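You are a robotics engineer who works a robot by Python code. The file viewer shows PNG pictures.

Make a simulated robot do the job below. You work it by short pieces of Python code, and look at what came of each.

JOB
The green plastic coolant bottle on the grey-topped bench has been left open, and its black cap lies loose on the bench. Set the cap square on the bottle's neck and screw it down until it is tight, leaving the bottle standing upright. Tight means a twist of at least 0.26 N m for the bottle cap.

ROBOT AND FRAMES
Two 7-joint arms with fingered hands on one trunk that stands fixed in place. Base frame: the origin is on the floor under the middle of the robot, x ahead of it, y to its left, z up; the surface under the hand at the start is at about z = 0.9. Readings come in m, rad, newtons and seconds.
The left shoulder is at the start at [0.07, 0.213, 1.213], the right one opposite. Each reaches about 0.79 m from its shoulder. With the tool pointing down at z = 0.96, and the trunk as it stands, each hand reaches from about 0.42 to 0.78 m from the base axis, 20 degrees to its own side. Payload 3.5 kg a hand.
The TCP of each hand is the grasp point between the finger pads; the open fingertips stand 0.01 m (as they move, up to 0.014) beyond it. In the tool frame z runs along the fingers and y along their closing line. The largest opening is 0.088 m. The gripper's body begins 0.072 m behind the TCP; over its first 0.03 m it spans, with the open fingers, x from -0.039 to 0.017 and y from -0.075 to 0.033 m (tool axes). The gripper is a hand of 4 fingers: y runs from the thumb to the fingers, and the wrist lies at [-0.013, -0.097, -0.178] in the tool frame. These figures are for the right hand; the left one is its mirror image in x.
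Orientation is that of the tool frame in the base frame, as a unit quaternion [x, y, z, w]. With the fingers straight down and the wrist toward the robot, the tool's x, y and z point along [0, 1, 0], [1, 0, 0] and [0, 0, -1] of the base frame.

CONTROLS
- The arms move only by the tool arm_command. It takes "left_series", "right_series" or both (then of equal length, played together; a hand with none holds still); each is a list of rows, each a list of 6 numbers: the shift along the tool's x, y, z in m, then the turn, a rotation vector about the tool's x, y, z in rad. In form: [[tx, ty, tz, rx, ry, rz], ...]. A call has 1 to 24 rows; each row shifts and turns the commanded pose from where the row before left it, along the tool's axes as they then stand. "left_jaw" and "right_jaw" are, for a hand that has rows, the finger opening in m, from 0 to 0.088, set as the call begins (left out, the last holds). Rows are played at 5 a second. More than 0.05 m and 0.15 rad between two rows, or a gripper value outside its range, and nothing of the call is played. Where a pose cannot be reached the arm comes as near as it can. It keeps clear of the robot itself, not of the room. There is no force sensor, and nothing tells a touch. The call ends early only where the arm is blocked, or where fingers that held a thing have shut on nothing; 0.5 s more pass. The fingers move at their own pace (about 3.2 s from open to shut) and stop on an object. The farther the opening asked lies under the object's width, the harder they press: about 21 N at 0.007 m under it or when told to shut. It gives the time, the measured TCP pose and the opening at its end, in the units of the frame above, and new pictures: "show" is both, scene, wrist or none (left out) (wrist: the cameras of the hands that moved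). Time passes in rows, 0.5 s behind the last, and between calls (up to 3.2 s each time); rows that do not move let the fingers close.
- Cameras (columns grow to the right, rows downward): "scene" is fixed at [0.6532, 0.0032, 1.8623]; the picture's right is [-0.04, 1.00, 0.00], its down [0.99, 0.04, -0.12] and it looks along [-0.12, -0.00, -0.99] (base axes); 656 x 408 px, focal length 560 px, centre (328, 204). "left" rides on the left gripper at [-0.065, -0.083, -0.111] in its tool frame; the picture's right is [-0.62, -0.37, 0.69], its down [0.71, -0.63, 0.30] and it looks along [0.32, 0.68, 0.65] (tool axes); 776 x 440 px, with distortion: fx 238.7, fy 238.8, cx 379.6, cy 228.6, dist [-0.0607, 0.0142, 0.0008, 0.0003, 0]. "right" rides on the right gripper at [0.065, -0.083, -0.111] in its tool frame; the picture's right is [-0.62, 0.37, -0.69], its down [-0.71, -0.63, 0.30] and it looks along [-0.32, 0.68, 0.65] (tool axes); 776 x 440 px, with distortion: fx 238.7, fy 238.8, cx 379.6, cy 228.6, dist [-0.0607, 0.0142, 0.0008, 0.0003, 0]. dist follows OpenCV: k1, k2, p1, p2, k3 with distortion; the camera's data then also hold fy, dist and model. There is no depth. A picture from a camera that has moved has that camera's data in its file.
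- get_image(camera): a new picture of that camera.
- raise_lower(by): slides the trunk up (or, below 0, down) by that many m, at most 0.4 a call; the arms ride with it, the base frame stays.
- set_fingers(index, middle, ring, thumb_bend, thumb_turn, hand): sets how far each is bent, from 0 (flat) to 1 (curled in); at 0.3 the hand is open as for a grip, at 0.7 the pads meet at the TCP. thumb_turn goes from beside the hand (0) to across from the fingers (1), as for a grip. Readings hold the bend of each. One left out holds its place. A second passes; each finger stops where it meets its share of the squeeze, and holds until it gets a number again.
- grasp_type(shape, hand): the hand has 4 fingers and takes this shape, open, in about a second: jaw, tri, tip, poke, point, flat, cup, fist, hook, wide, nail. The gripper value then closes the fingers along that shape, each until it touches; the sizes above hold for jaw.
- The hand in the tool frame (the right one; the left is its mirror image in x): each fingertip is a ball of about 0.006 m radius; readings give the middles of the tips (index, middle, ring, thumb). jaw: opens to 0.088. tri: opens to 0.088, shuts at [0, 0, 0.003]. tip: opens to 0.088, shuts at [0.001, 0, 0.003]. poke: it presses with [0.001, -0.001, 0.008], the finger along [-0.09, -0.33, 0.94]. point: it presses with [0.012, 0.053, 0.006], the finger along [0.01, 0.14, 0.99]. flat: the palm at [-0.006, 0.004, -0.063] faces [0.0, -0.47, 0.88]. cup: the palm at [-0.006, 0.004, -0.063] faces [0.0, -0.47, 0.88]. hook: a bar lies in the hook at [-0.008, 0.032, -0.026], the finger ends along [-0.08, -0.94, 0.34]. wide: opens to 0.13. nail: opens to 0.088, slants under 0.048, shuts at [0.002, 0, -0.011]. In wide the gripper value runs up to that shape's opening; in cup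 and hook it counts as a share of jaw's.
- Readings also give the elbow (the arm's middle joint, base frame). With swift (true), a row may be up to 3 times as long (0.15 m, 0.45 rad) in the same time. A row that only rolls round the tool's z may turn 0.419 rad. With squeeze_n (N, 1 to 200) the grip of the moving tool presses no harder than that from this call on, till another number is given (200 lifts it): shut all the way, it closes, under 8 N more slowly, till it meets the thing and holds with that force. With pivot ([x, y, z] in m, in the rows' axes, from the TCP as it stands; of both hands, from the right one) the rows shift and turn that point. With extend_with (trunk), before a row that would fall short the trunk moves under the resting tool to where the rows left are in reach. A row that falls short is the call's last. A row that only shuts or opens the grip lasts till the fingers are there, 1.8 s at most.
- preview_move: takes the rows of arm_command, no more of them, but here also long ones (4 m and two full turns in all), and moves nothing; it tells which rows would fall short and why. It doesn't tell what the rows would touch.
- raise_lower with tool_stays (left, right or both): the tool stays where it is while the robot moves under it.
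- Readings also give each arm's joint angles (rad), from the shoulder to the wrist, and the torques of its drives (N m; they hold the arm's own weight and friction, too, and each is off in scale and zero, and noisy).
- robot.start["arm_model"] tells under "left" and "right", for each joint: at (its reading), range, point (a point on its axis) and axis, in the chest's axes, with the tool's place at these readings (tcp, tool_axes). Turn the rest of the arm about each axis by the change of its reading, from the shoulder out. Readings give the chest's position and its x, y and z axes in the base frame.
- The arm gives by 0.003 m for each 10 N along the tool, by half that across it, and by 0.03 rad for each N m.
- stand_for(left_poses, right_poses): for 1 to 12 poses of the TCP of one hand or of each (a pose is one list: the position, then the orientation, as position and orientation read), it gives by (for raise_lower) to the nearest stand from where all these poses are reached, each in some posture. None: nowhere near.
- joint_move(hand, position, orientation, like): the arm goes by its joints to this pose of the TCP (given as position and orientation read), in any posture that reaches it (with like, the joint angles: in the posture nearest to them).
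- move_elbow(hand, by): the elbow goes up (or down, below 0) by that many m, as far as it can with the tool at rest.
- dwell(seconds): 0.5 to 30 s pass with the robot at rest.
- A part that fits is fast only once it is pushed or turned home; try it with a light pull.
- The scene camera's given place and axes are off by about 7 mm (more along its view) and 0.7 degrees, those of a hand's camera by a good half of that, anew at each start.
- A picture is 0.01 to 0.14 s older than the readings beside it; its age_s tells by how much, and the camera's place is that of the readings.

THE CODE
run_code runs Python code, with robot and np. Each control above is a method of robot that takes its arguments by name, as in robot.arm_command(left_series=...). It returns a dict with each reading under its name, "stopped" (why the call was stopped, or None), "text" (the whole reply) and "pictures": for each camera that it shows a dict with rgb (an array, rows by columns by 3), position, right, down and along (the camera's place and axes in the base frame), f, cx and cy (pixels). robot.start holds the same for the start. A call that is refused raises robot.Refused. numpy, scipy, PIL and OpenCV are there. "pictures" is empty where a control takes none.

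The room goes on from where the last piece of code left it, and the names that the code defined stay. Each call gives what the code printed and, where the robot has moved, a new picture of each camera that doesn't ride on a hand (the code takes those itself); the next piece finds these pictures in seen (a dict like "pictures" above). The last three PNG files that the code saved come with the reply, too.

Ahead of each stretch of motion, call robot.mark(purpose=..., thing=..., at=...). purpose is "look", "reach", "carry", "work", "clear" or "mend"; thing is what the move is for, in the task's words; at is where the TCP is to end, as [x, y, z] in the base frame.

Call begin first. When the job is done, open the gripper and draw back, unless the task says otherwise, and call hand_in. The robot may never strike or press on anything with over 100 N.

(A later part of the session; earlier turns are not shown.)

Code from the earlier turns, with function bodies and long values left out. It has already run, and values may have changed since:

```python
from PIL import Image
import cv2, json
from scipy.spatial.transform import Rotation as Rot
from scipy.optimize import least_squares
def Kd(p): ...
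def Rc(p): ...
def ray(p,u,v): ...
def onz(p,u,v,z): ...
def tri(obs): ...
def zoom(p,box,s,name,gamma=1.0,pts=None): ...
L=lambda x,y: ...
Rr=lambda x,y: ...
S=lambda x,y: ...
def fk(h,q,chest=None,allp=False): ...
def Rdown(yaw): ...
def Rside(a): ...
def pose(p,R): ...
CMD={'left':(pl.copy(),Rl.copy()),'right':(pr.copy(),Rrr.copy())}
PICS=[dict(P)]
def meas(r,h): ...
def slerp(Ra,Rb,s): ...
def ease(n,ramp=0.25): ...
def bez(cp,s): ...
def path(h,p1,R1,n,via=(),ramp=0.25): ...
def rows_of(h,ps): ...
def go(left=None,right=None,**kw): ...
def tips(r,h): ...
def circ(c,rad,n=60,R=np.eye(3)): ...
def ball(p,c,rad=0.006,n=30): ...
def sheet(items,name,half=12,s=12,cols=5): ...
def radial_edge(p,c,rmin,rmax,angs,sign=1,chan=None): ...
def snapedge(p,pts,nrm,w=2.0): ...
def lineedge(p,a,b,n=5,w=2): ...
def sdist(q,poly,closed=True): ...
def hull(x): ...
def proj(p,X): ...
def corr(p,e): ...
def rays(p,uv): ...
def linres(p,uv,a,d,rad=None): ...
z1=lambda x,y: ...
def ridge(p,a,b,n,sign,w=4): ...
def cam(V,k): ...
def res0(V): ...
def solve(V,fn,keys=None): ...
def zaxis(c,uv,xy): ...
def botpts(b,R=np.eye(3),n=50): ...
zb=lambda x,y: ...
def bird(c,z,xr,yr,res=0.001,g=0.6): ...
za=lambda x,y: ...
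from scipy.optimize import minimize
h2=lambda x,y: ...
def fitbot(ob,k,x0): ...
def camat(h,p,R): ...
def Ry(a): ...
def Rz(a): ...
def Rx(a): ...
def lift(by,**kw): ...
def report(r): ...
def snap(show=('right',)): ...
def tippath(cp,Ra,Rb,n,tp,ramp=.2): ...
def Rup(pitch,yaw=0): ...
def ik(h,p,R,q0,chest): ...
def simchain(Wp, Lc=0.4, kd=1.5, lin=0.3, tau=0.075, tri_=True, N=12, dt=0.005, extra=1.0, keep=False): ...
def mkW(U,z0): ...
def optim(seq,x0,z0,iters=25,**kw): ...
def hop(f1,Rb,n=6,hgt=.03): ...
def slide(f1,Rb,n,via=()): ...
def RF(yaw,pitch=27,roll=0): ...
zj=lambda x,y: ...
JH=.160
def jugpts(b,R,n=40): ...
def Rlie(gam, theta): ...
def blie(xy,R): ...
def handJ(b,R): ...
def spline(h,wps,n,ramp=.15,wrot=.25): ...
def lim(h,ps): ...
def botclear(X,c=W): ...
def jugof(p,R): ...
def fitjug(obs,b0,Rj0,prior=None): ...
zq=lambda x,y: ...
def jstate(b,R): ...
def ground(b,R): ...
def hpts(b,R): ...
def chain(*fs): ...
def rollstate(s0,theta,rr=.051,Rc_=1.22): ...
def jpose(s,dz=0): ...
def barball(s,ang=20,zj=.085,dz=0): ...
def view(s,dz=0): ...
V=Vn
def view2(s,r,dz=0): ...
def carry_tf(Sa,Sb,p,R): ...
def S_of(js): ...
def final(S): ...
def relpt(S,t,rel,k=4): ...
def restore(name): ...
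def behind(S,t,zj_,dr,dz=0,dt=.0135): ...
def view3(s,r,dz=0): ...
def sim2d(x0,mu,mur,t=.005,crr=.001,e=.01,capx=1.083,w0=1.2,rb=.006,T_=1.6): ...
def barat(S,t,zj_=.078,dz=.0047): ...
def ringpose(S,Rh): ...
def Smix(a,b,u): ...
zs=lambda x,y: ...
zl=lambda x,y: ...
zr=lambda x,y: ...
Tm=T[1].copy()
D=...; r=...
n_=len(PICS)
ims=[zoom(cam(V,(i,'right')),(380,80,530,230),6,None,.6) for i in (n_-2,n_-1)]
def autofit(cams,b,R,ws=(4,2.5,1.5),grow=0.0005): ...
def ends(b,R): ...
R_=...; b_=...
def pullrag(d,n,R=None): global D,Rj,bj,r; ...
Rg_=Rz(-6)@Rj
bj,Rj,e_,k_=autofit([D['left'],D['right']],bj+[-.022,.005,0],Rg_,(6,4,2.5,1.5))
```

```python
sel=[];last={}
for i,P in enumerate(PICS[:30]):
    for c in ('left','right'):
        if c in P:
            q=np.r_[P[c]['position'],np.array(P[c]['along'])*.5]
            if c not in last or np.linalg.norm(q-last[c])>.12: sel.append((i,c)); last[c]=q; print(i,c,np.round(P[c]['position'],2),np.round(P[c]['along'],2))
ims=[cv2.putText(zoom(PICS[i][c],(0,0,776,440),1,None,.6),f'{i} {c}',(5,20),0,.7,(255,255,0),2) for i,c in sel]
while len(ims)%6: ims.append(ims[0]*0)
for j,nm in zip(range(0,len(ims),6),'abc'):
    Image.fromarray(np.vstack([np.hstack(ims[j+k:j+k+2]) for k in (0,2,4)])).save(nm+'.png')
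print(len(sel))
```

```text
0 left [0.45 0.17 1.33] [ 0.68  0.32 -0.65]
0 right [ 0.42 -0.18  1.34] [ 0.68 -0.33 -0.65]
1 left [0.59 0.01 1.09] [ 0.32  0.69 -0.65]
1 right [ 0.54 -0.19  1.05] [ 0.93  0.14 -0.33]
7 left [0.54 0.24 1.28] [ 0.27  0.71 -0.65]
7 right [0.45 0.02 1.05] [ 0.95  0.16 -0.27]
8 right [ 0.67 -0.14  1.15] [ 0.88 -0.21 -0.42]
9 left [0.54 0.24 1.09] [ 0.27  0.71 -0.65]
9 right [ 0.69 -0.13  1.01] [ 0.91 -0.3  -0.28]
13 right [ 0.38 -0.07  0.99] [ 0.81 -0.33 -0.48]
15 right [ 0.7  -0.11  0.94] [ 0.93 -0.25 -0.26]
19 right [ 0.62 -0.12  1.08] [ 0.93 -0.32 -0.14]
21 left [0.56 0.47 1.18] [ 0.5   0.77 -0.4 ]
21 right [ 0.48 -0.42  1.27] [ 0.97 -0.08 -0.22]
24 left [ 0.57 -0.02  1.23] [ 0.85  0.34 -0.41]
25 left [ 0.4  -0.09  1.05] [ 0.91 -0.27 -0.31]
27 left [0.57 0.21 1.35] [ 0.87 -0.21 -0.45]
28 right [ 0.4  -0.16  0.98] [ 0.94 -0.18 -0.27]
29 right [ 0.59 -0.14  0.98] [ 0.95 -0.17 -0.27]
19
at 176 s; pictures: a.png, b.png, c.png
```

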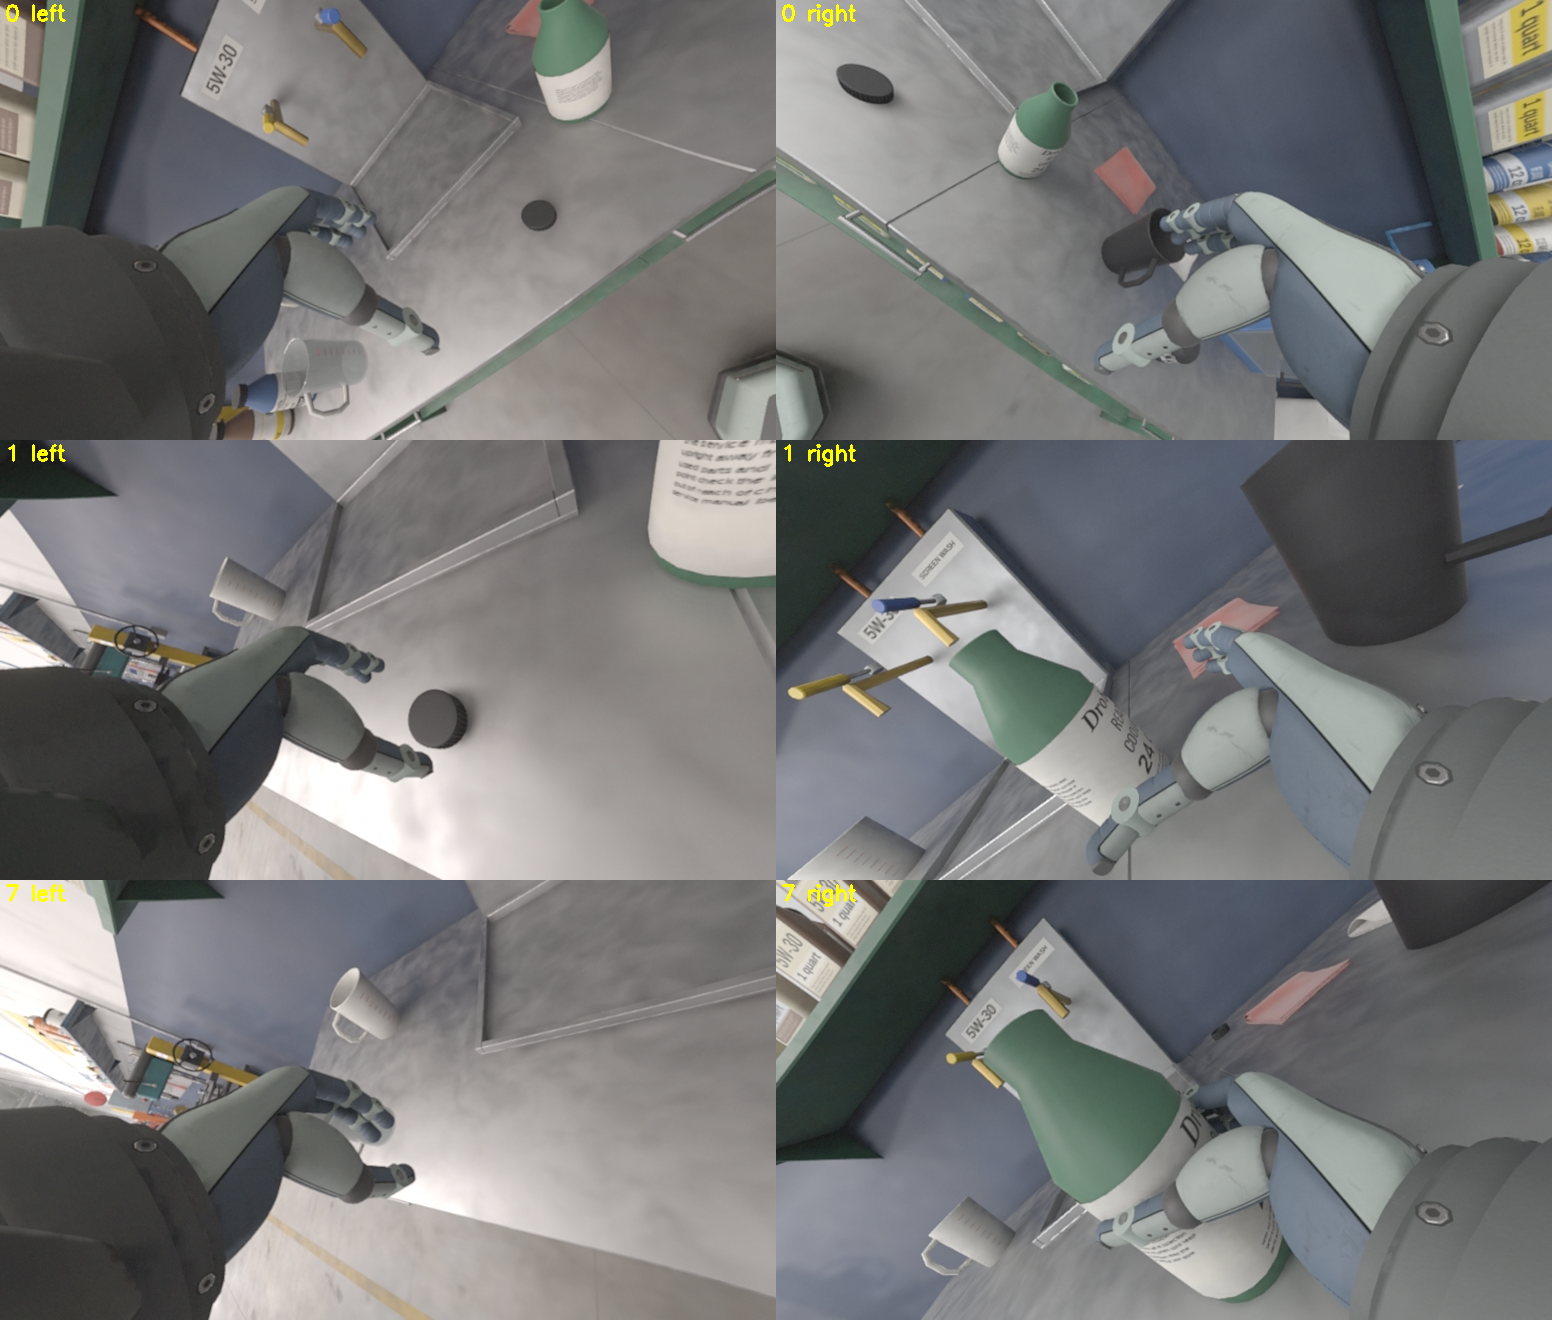

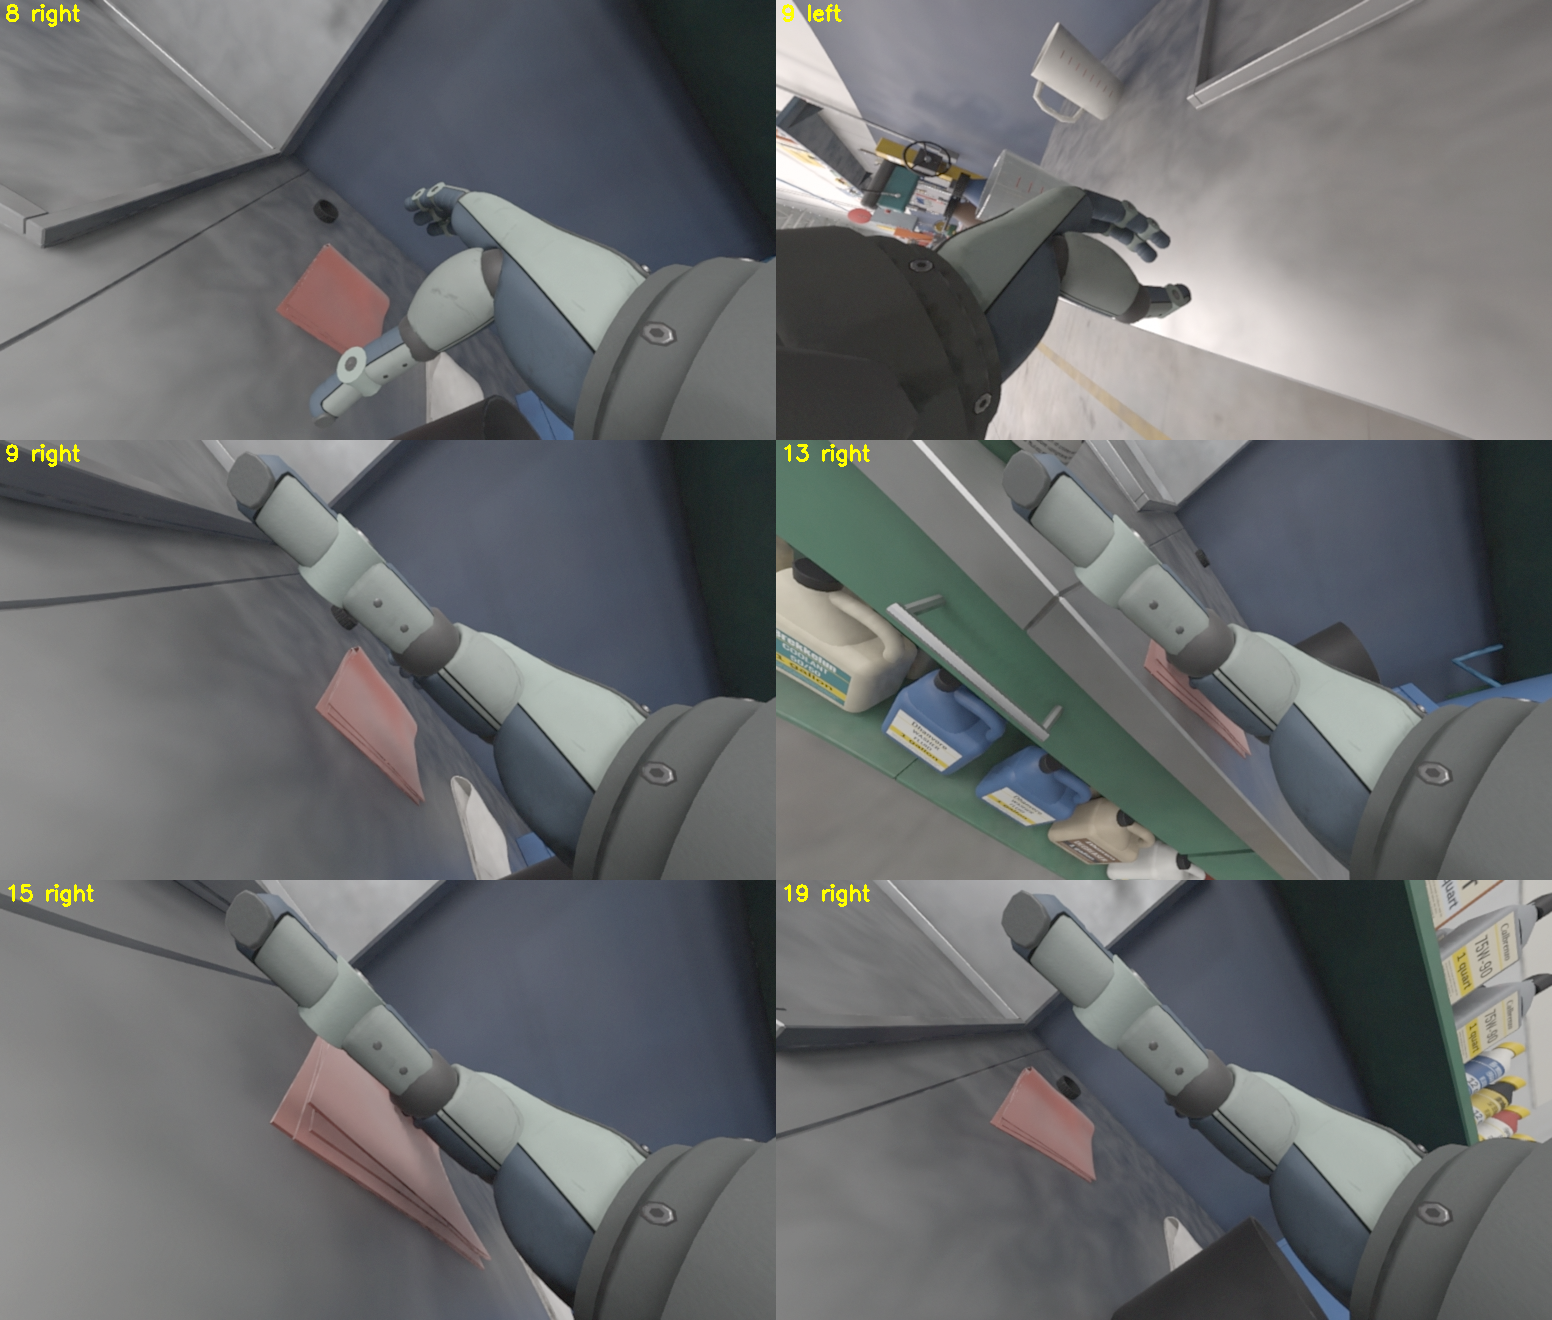

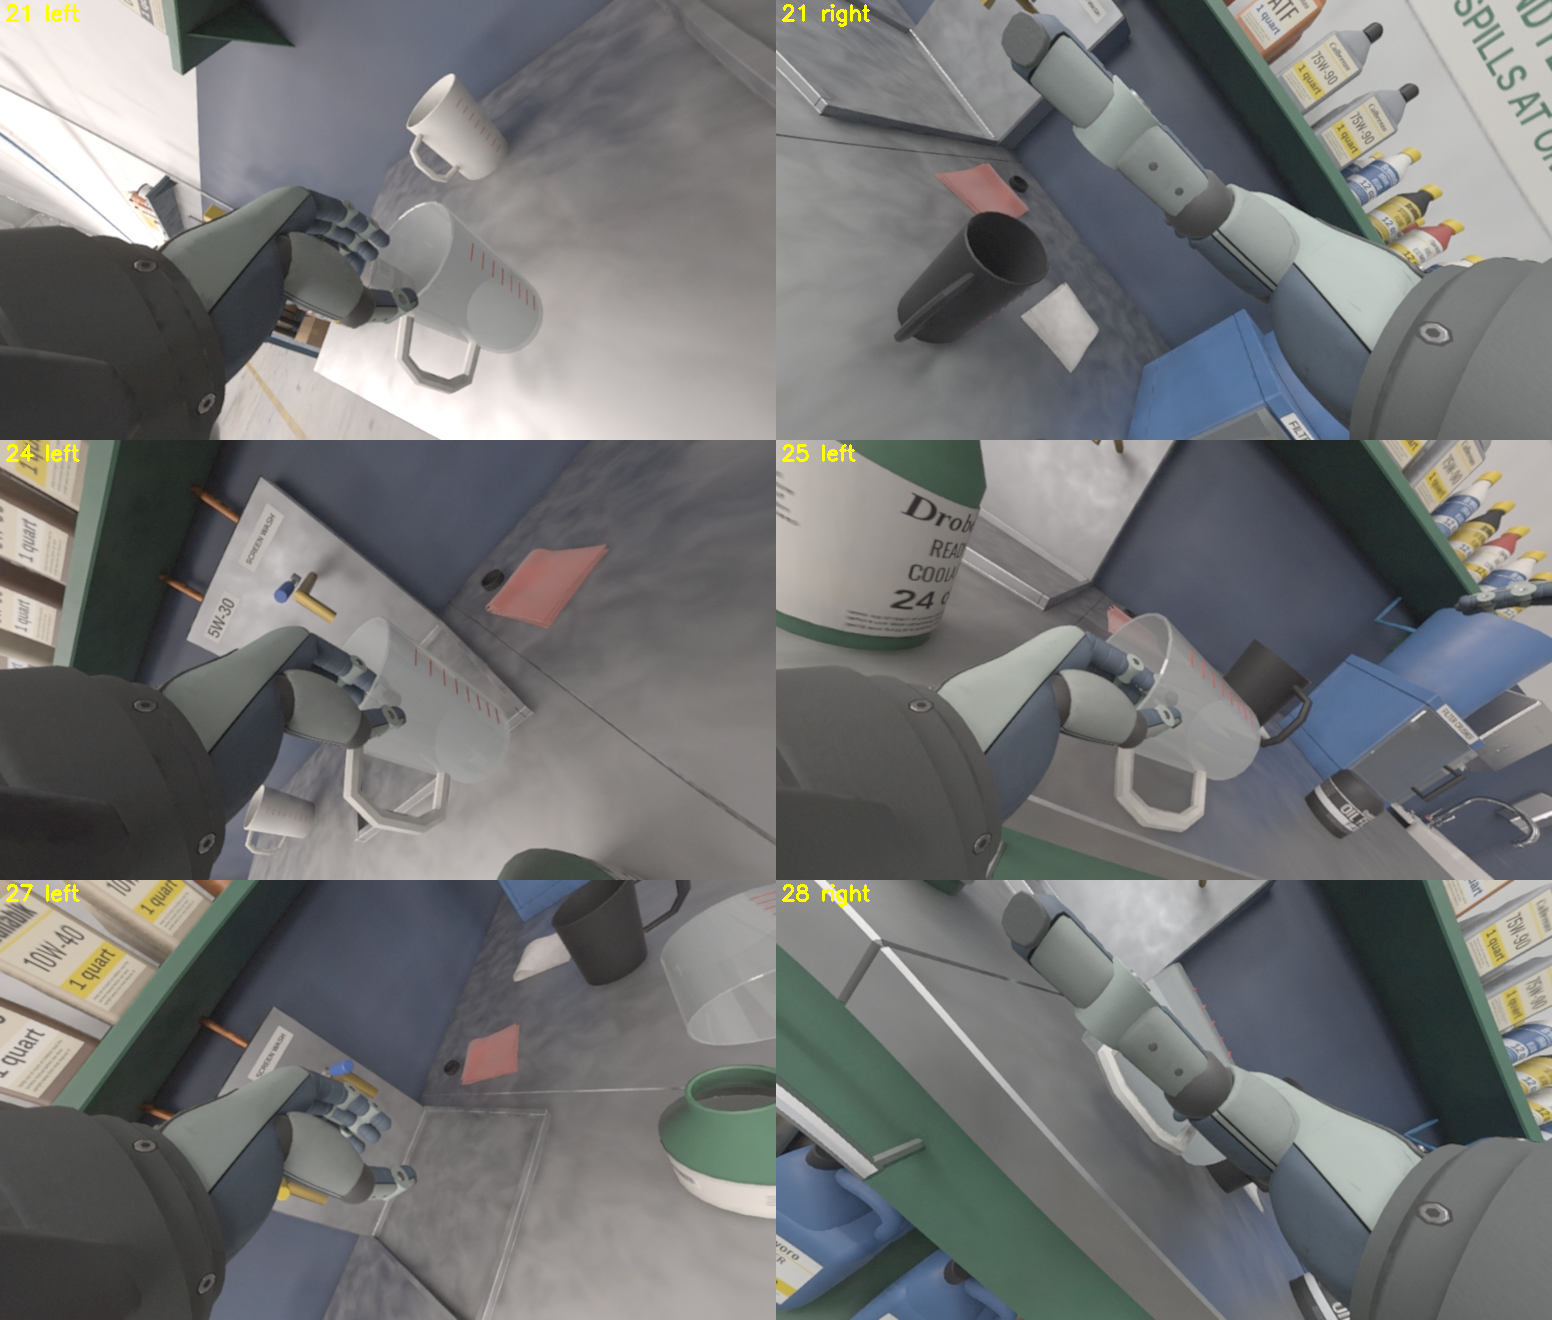

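```python
ims=[zoom(cam(V,(0,'left')),(200,310,380,440),5,None,.7),zoom(cam(V,(9,'left')),(130,130,310,260),5,None,.7),zoom(cam(V,(21,'left')),(260,220,440,350),5,None,.7),zoom(cam(V,(7,'left')),(230,160,410,290),5,None,.7)]
Image.fromarray(np.vstack([np.hstack(ims[:2]),np.hstack(ims[2:])])).save('a.png')
ims=[cv2.putText(zoom(PICS[i][c],(0,0,776,440),1,None,.6),f'{i} {c}',(5,20),0,.7,(255,255,0),2) for i,c in [(22,'left'),(23,'left'),(20,'left'),(26,'left'),(3,'left'),(5,'left')]]
Image.fromarray(np.vstack([np.hstack(ims[k:k+2]) for k in (0,2,4)])).save('b.png')
zoom(cam(V,(0,'scene')),(0,100,656,408),3,'c.png',.6)
```

```text
at 176 s; pictures: a.png, b.png, c.png
```

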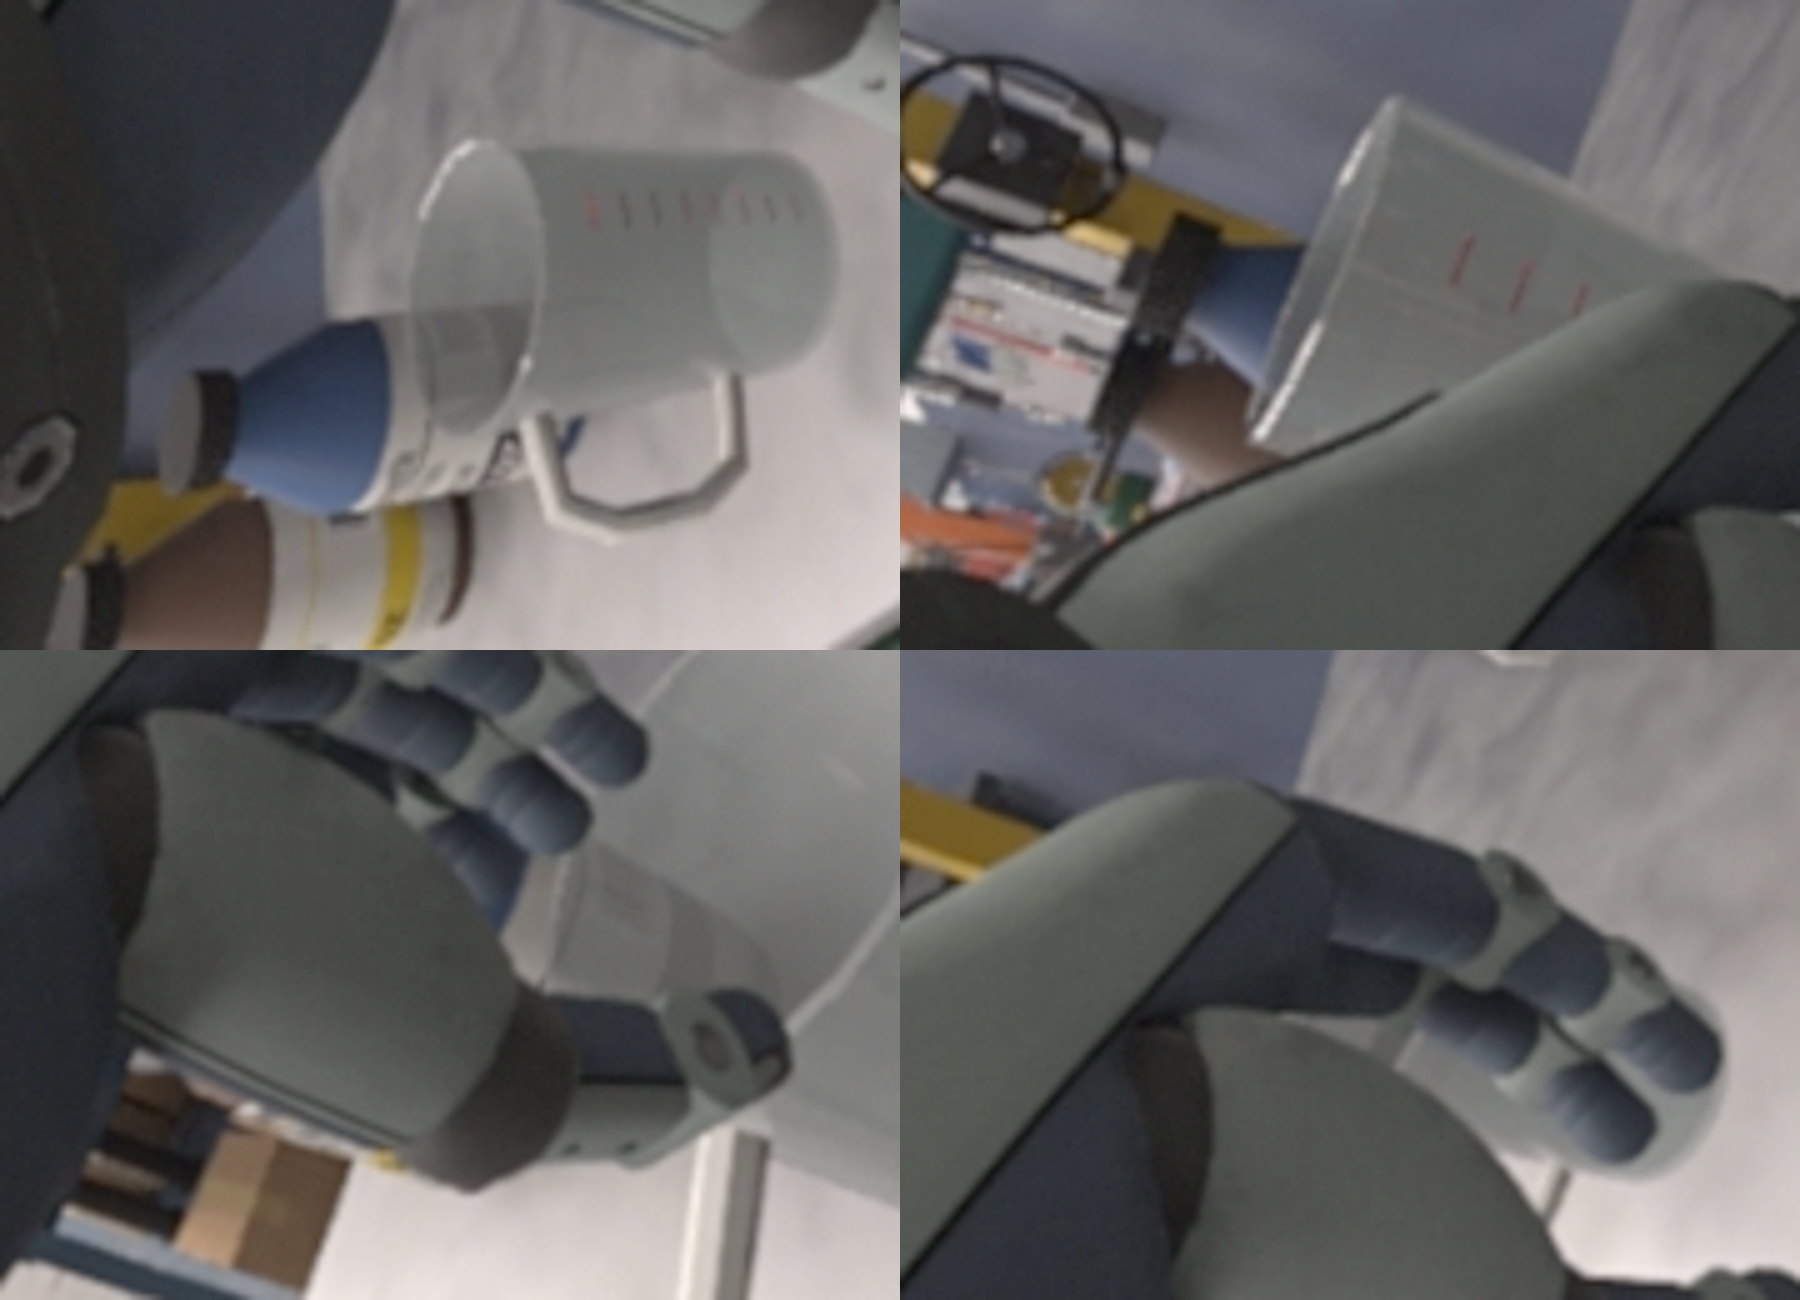

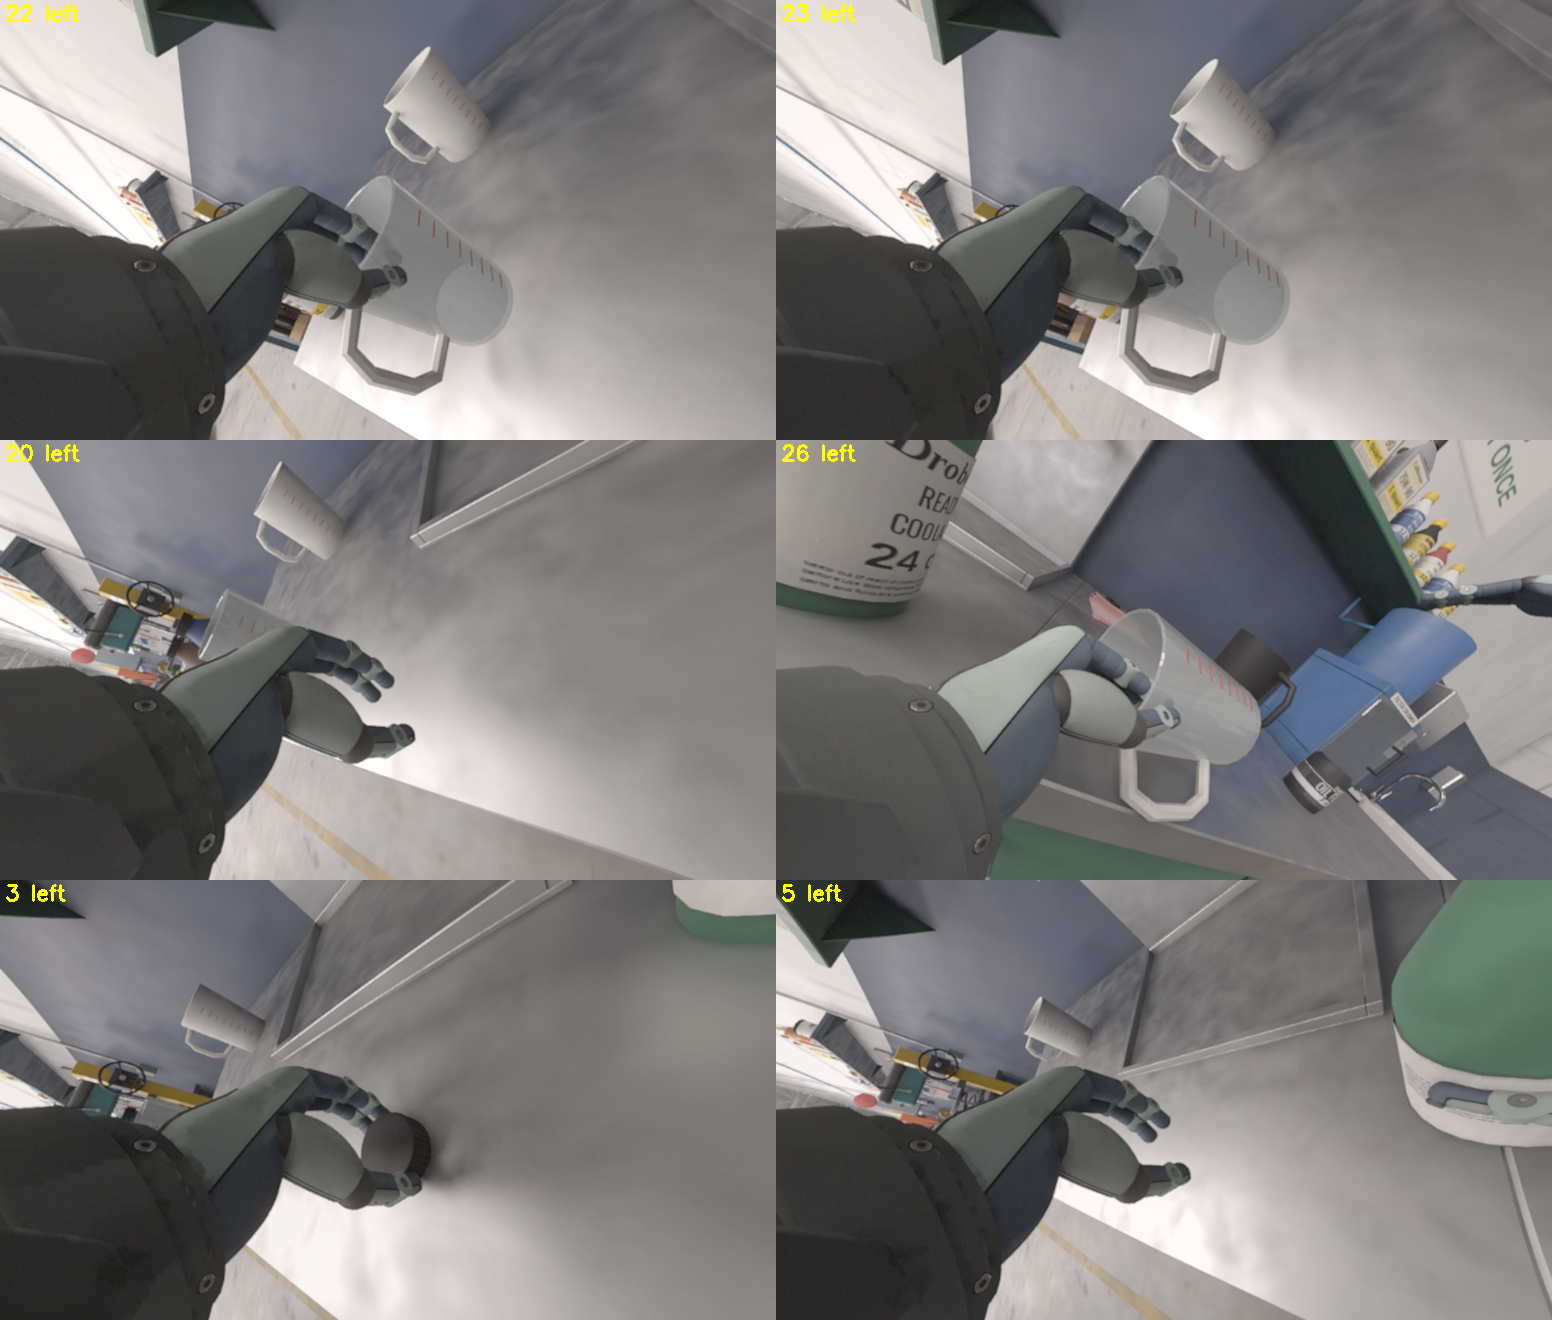

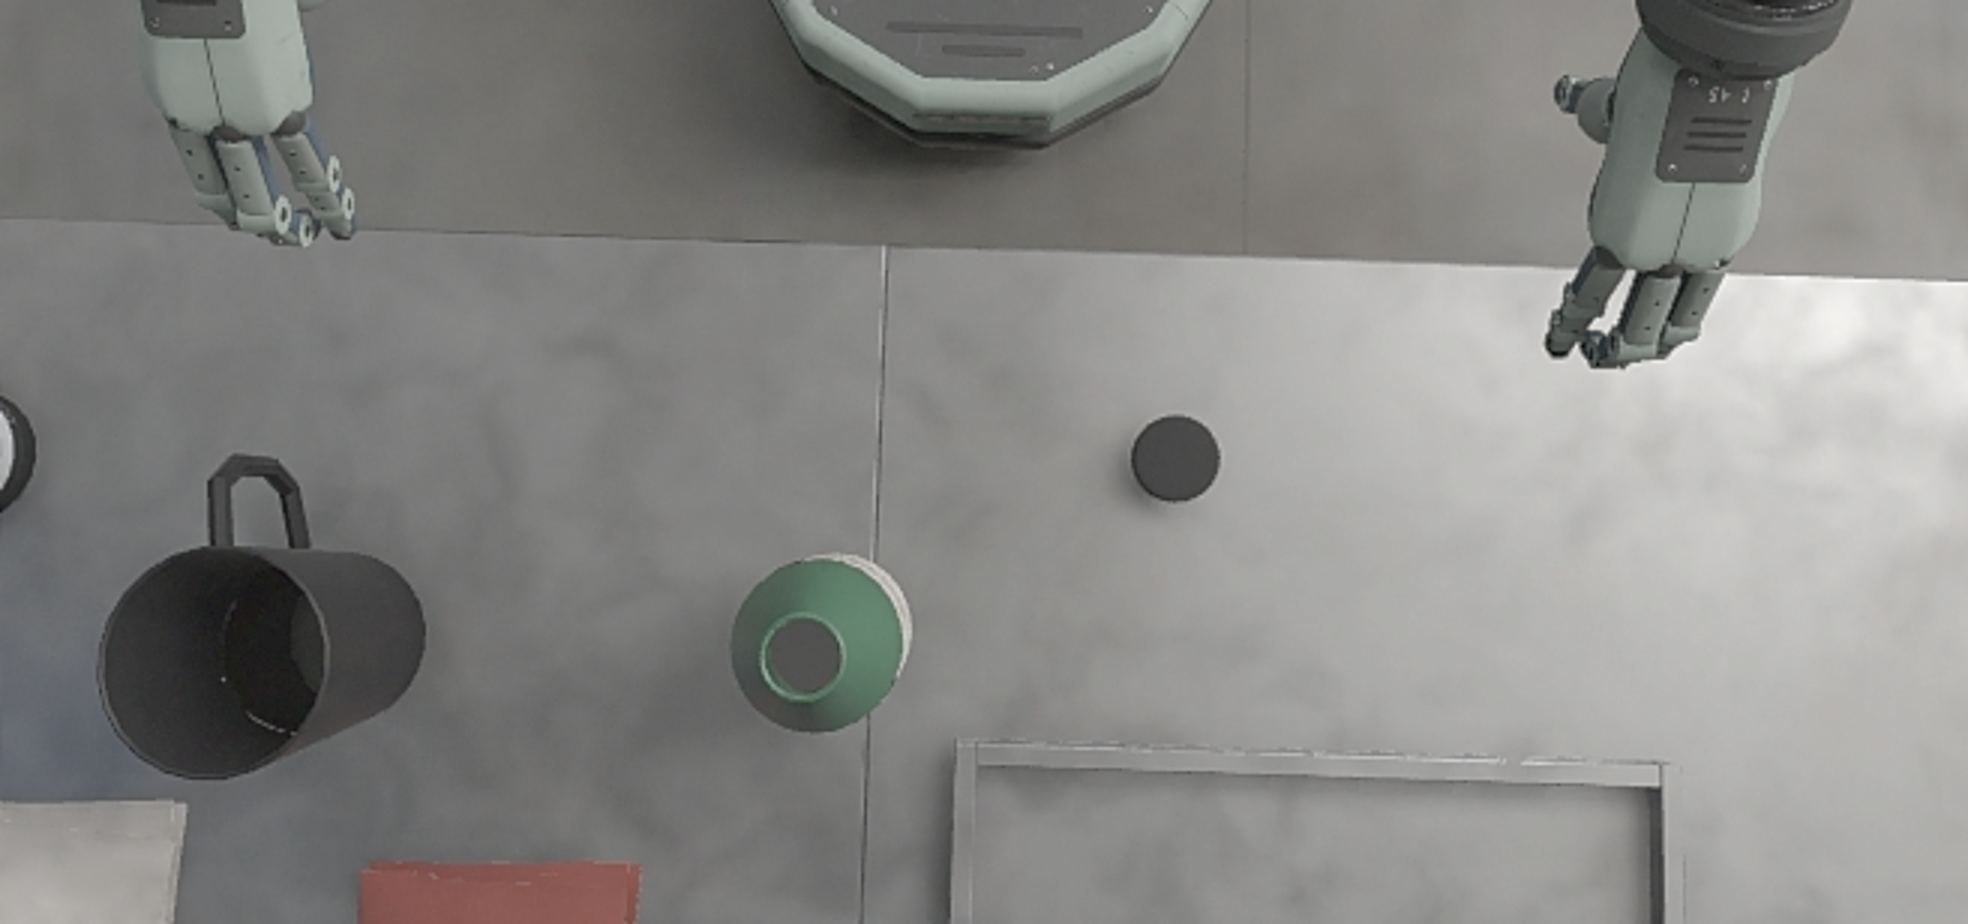

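```python
c0=cam(V,(0,'left')); c9=cam(V,(9,'left')); c21=cam(V,(21,'left'))
z0=lambda x,y:(200+x/5,310+y/5); z9=lambda x,y:(130+(x-900)/5,130+y/5)
SL=np.array([.07,.213]); 
for nm,a_,b_ in [('blue cap',(185,432),(1160,275)),('brown cap',(70,620),(1100,390))]:
    X,e=tri([(c0,*z0(*a_)),(c9,*z9(*b_))]); print(nm,X,e,np.linalg.norm(X[:2]-SL))
for nm,a_ in [('blue base',(580,430)),('brown base',(472,550))]:
    X=onz(c0,*z0(*a_),.9005); print(nm,X,np.linalg.norm(X[:2]-SL))
X,e=tri([(c21,420,165),(c9,1047-776,110)]); print('white handle',X,e,np.linalg.norm(X[:2]-SL))
X,e=tri([(c21,432,100),(c9,1047-776,50)]); print('white mouth',X,e,np.linalg.norm(X[:2]-SL))
cs=cam(V,(0,'scene'))
for z in (.92,.94,.96): print(z,onz(cs,222/3,100+650/3,z),-.351-np.interp(z,[.9,1.056],[.046,.053]))
c25=cam(V,(25,'left')); zoom(c25,(500,290,660,420),7,'a.png',.7,proj(c25,np.vstack([circ(np.array([.636,-.567,z]),.04,30) for z in (.9005,.99)])))
```

```text
blue cap [0.6784 0.8287 1.0947] [np.float64(0.0019522798782122455), np.float64(0.0019522798782123129)] 0.8655820153978411
brown cap [0.6467 0.9569 1.0989] [np.float64(0.0030573475014851683), np.float64(0.0030573475014850347)] 0.9412876659140894
blue base [0.6484 0.81   0.9005] 0.8312292918805401
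brown base [0.6359 0.9352 0.9005] 0.9174694742781379
white handle [0.8686 0.7204 1.0105] [np.float64(0.0016126178598111218), np.float64(0.0016126178598109115)] 0.9461096138929743
white mouth [0.9464 0.6632 1.0588] [np.float64(0.0018298643629515335), np.float64(0.0018298643629518449)] 0.985255391226916
0.92 [ 0.7433 -0.4065  0.92  ] -0.39789743589743587
0.94 [ 0.7414 -0.3978  0.94  ] -0.3987948717948718
0.96 [ 0.7395 -0.3891  0.96  ] -0.3996923076923077
at 176 s; pictures: a.png
```

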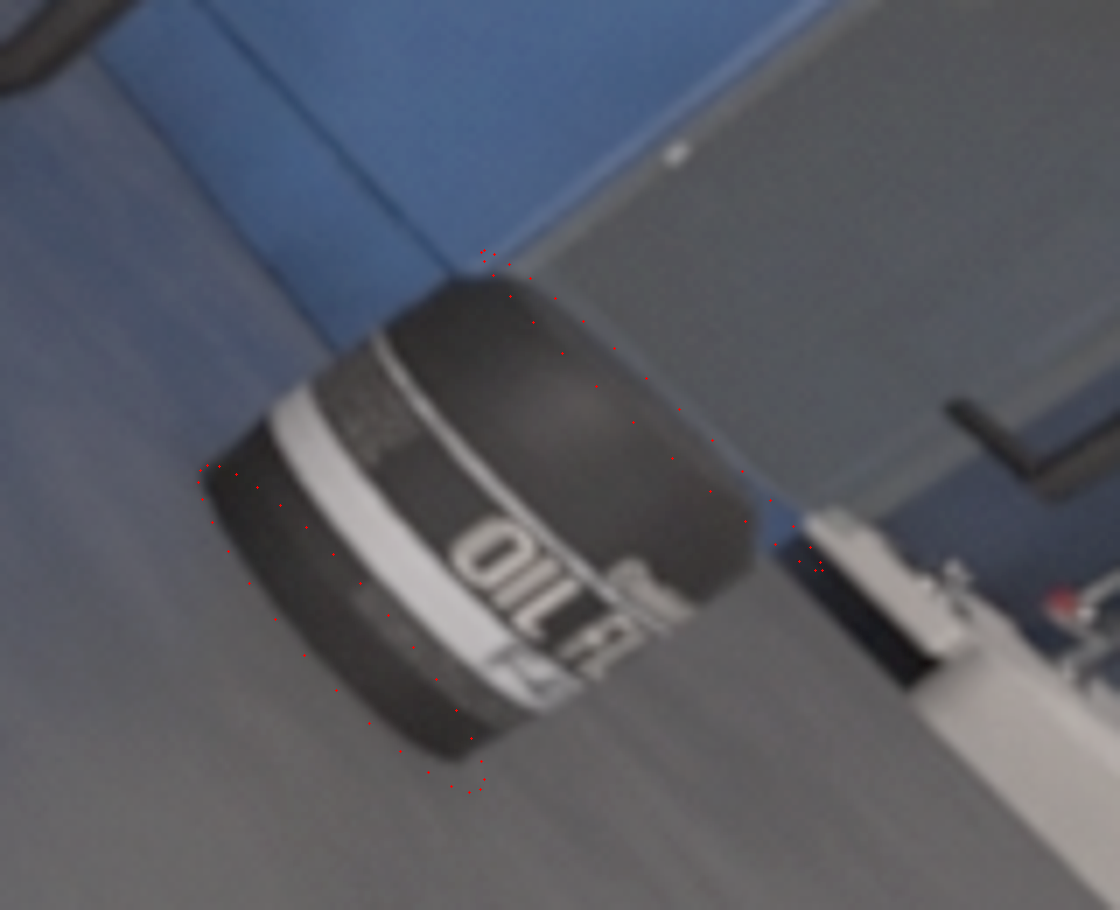

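```python
def twist(sup,wt,pc,ang):
    # quasi-static sliding: twist for a push along ang (deg) at pc
    F=np.array([np.cos(np.radians(ang)),np.sin(np.radians(ang))]); w=np.r_[F,(pc[0]*F[1]-pc[1]*F[0])/.1]
    N=np.linalg.svd(w[None])[2][1:]; t0=w/(w@w)
    def dis(a):
        t=t0+a@N; return (wt*np.sqrt((t[0]-t[2]*sup[:,1]/.1)**2+(t[1]+t[2]*sup[:,0]/.1)**2+1e-6)).sum()
    s=minimize(dis,[0,0],method='BFGS'); t=t0+s.x@N; return np.r_[t[:2],t[2]/.1],s.fun
def weights(sup,cog): return np.linalg.solve(np.vstack([sup.T,np.ones(3)]),np.r_[cog,1])
# check against the pushes made so far (handle toward me)
for cog in ((-.006,.062),(-.01,.062),(-.008,.072),(-.008,.08)):
    sup=np.array([[0,0],[0,.16],[-.085,.077]]); wt=weights(sup,cog); out=[]
    for pc,d in [((-.074,.053),(.0117,.0106)),((-.085,.097),(-.027,-.0048)),((-.085,.097),(-.0024,.0131)),((-.077,.139),(.021,-.0103))]:
        best=None
        for a in np.arange(-180,180,2.):
            t,_=twist(sup,wt,pc,a); v=np.array([t[0]-t[2]*pc[1],t[1]+t[2]*pc[0]]); c=v@d/np.linalg.norm(v)/np.linalg.norm(d)
            if best is None or c>best[0]: best=(c,np.degrees(t[2]/np.linalg.norm(v)*np.linalg.norm(d)))
        out.append(round(best[1],1))
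    print(cog,wt.round(2),out,'seen [-5.9, 6.2, -4.2, -4.1]')
for cog in ((.008,.062),(.008,.074)):
  sup=np.array([[0,0],[0,.16],[.085,.085]]); wt=weights(sup,cog)
  for mu in (0,.15,.25,.3,.4,.5):
    t,F=twist(sup,wt,(-.046,.16),-90-np.degrees(np.arctan(mu))); b=np.array([1.018,-.2175]); g=-10.; best=(9,)
    for i in range(100):
        Q=Rz(g)[:2,:2]; e=b+Q@[-.0537,.16]
        if e[0]<best[0]: best=(round(e[0],3),round(e[1],3),g,b.round(3))
        b=b+Q@t[:2]/t[2]*np.radians(1); g+=1
    print(cog,mu,'F/mu mg %.2f'%F,best)
D=snap(()); cs=D['scene']; K0=np.array([.737,-.351,.9005])
kp=jugpts(K0,Rz(188))
ims=[zoom(cs,(20,235,150,370),7,None,.5,proj(cs,kp))[:900,:900],zoom(cam(V,(21,'right')),(110,195,290,375),5,None,.5,proj(cam(V,(21,'right')),kp)),zoom(cam(V,(27,'left')),(540,0,690,150),6,None,.5,proj(cam(V,(27,'left')),kp)),zoom(c25,(435,190,555,310),8,None,.5,proj(c25,kp))[:900,:900]]
Image.fromarray(np.vstack([np.hstack(ims[:2]),np.hstack(ims[2:])])).save('a.png')
```

```text
(-0.006, 0.062) [0.58 0.35 0.07] [np.float64(-6.5), np.float64(7.1), np.float64(-4.4), np.float64(-4.3)] seen [-5.9, 6.2, -4.2, -4.1]
(-0.01, 0.062) [0.55 0.33 0.12] [np.float64(-7.0), np.float64(9.0), np.float64(-4.4), np.float64(-3.6)] seen [-5.9, 6.2, -4.2, -4.1]
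(-0.008, 0.072) [0.5  0.4  0.09] [np.float64(-6.5), np.float64(7.2), np.float64(-4.7), np.float64(-3.1)] seen [-5.9, 6.2, -4.2, -4.1]
(-0.008, 0.08) [0.45 0.45 0.09] [np.float64(-3.9), np.float64(5.6), np.float64(-4.9), np.float64(-2.0)] seen [-5.9, 6.2, -4.2, -4.1]
(0.008, 0.062) 0 F/mu mg 0.80 (np.float64(0.946), np.float64(-0.173), 31.0, array([ 1.075, -0.282]))
(0.008, 0.062) 0.15 F/mu mg 0.73 (np.float64(0.929), np.float64(-0.199), 42.0, array([ 1.076, -0.282]))
(0.008, 0.062) 0.25 F/mu mg 0.68 (np.float64(0.913), np.float64(-0.21), 49.0, array([ 1.069, -0.274]))
(0.008, 0.062) 0.3 F/mu mg 0.66 (np.float64(0.904), np.float64(-0.215), 53.0, array([ 1.064, -0.268]))
(0.008, 0.062) 0.4 F/mu mg 0.62 (np.float64(0.884), np.float64(-0.215), 59.0, array([ 1.049, -0.252]))
(0.008, 0.062) 0.5 F/mu mg 0.58 (np.float64(0.862), np.float64(-0.206), 63.0, array([ 1.029, -0.23 ]))
(0.008, 0.074) 0 F/mu mg 0.80 (np.float64(0.955), np.float64(-0.151), 25.0, array([ 1.072, -0.274]))
(0.008, 0.074) 0.15 F/mu mg 0.74 (np.float64(0.944), np.float64(-0.163), 30.0, array([ 1.071, -0.274]))
(0.008, 0.074) 0.25 F/mu mg 0.71 (np.float64(0.933), np.float64(-0.174), 35.0, array([ 1.069, -0.275]))
(0.008, 0.074) 0.3 F/mu mg 0.70 (np.float64(0.927), np.float64(-0.193), 42.0, array([ 1.074, -0.276]))
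(0.008, 0.074) 0.4 F/mu mg 0.67 (np.float64(0.914), np.float64(-0.207), 49.0, array([ 1.07 , -0.272]))
(0.008, 0.074) 0.5 F/mu mg 0.64 (np.float64(0.9), np.float64(-0.21), 53.0, array([ 1.06 , -0.263]))
at 176 s; pictures: a.png
```

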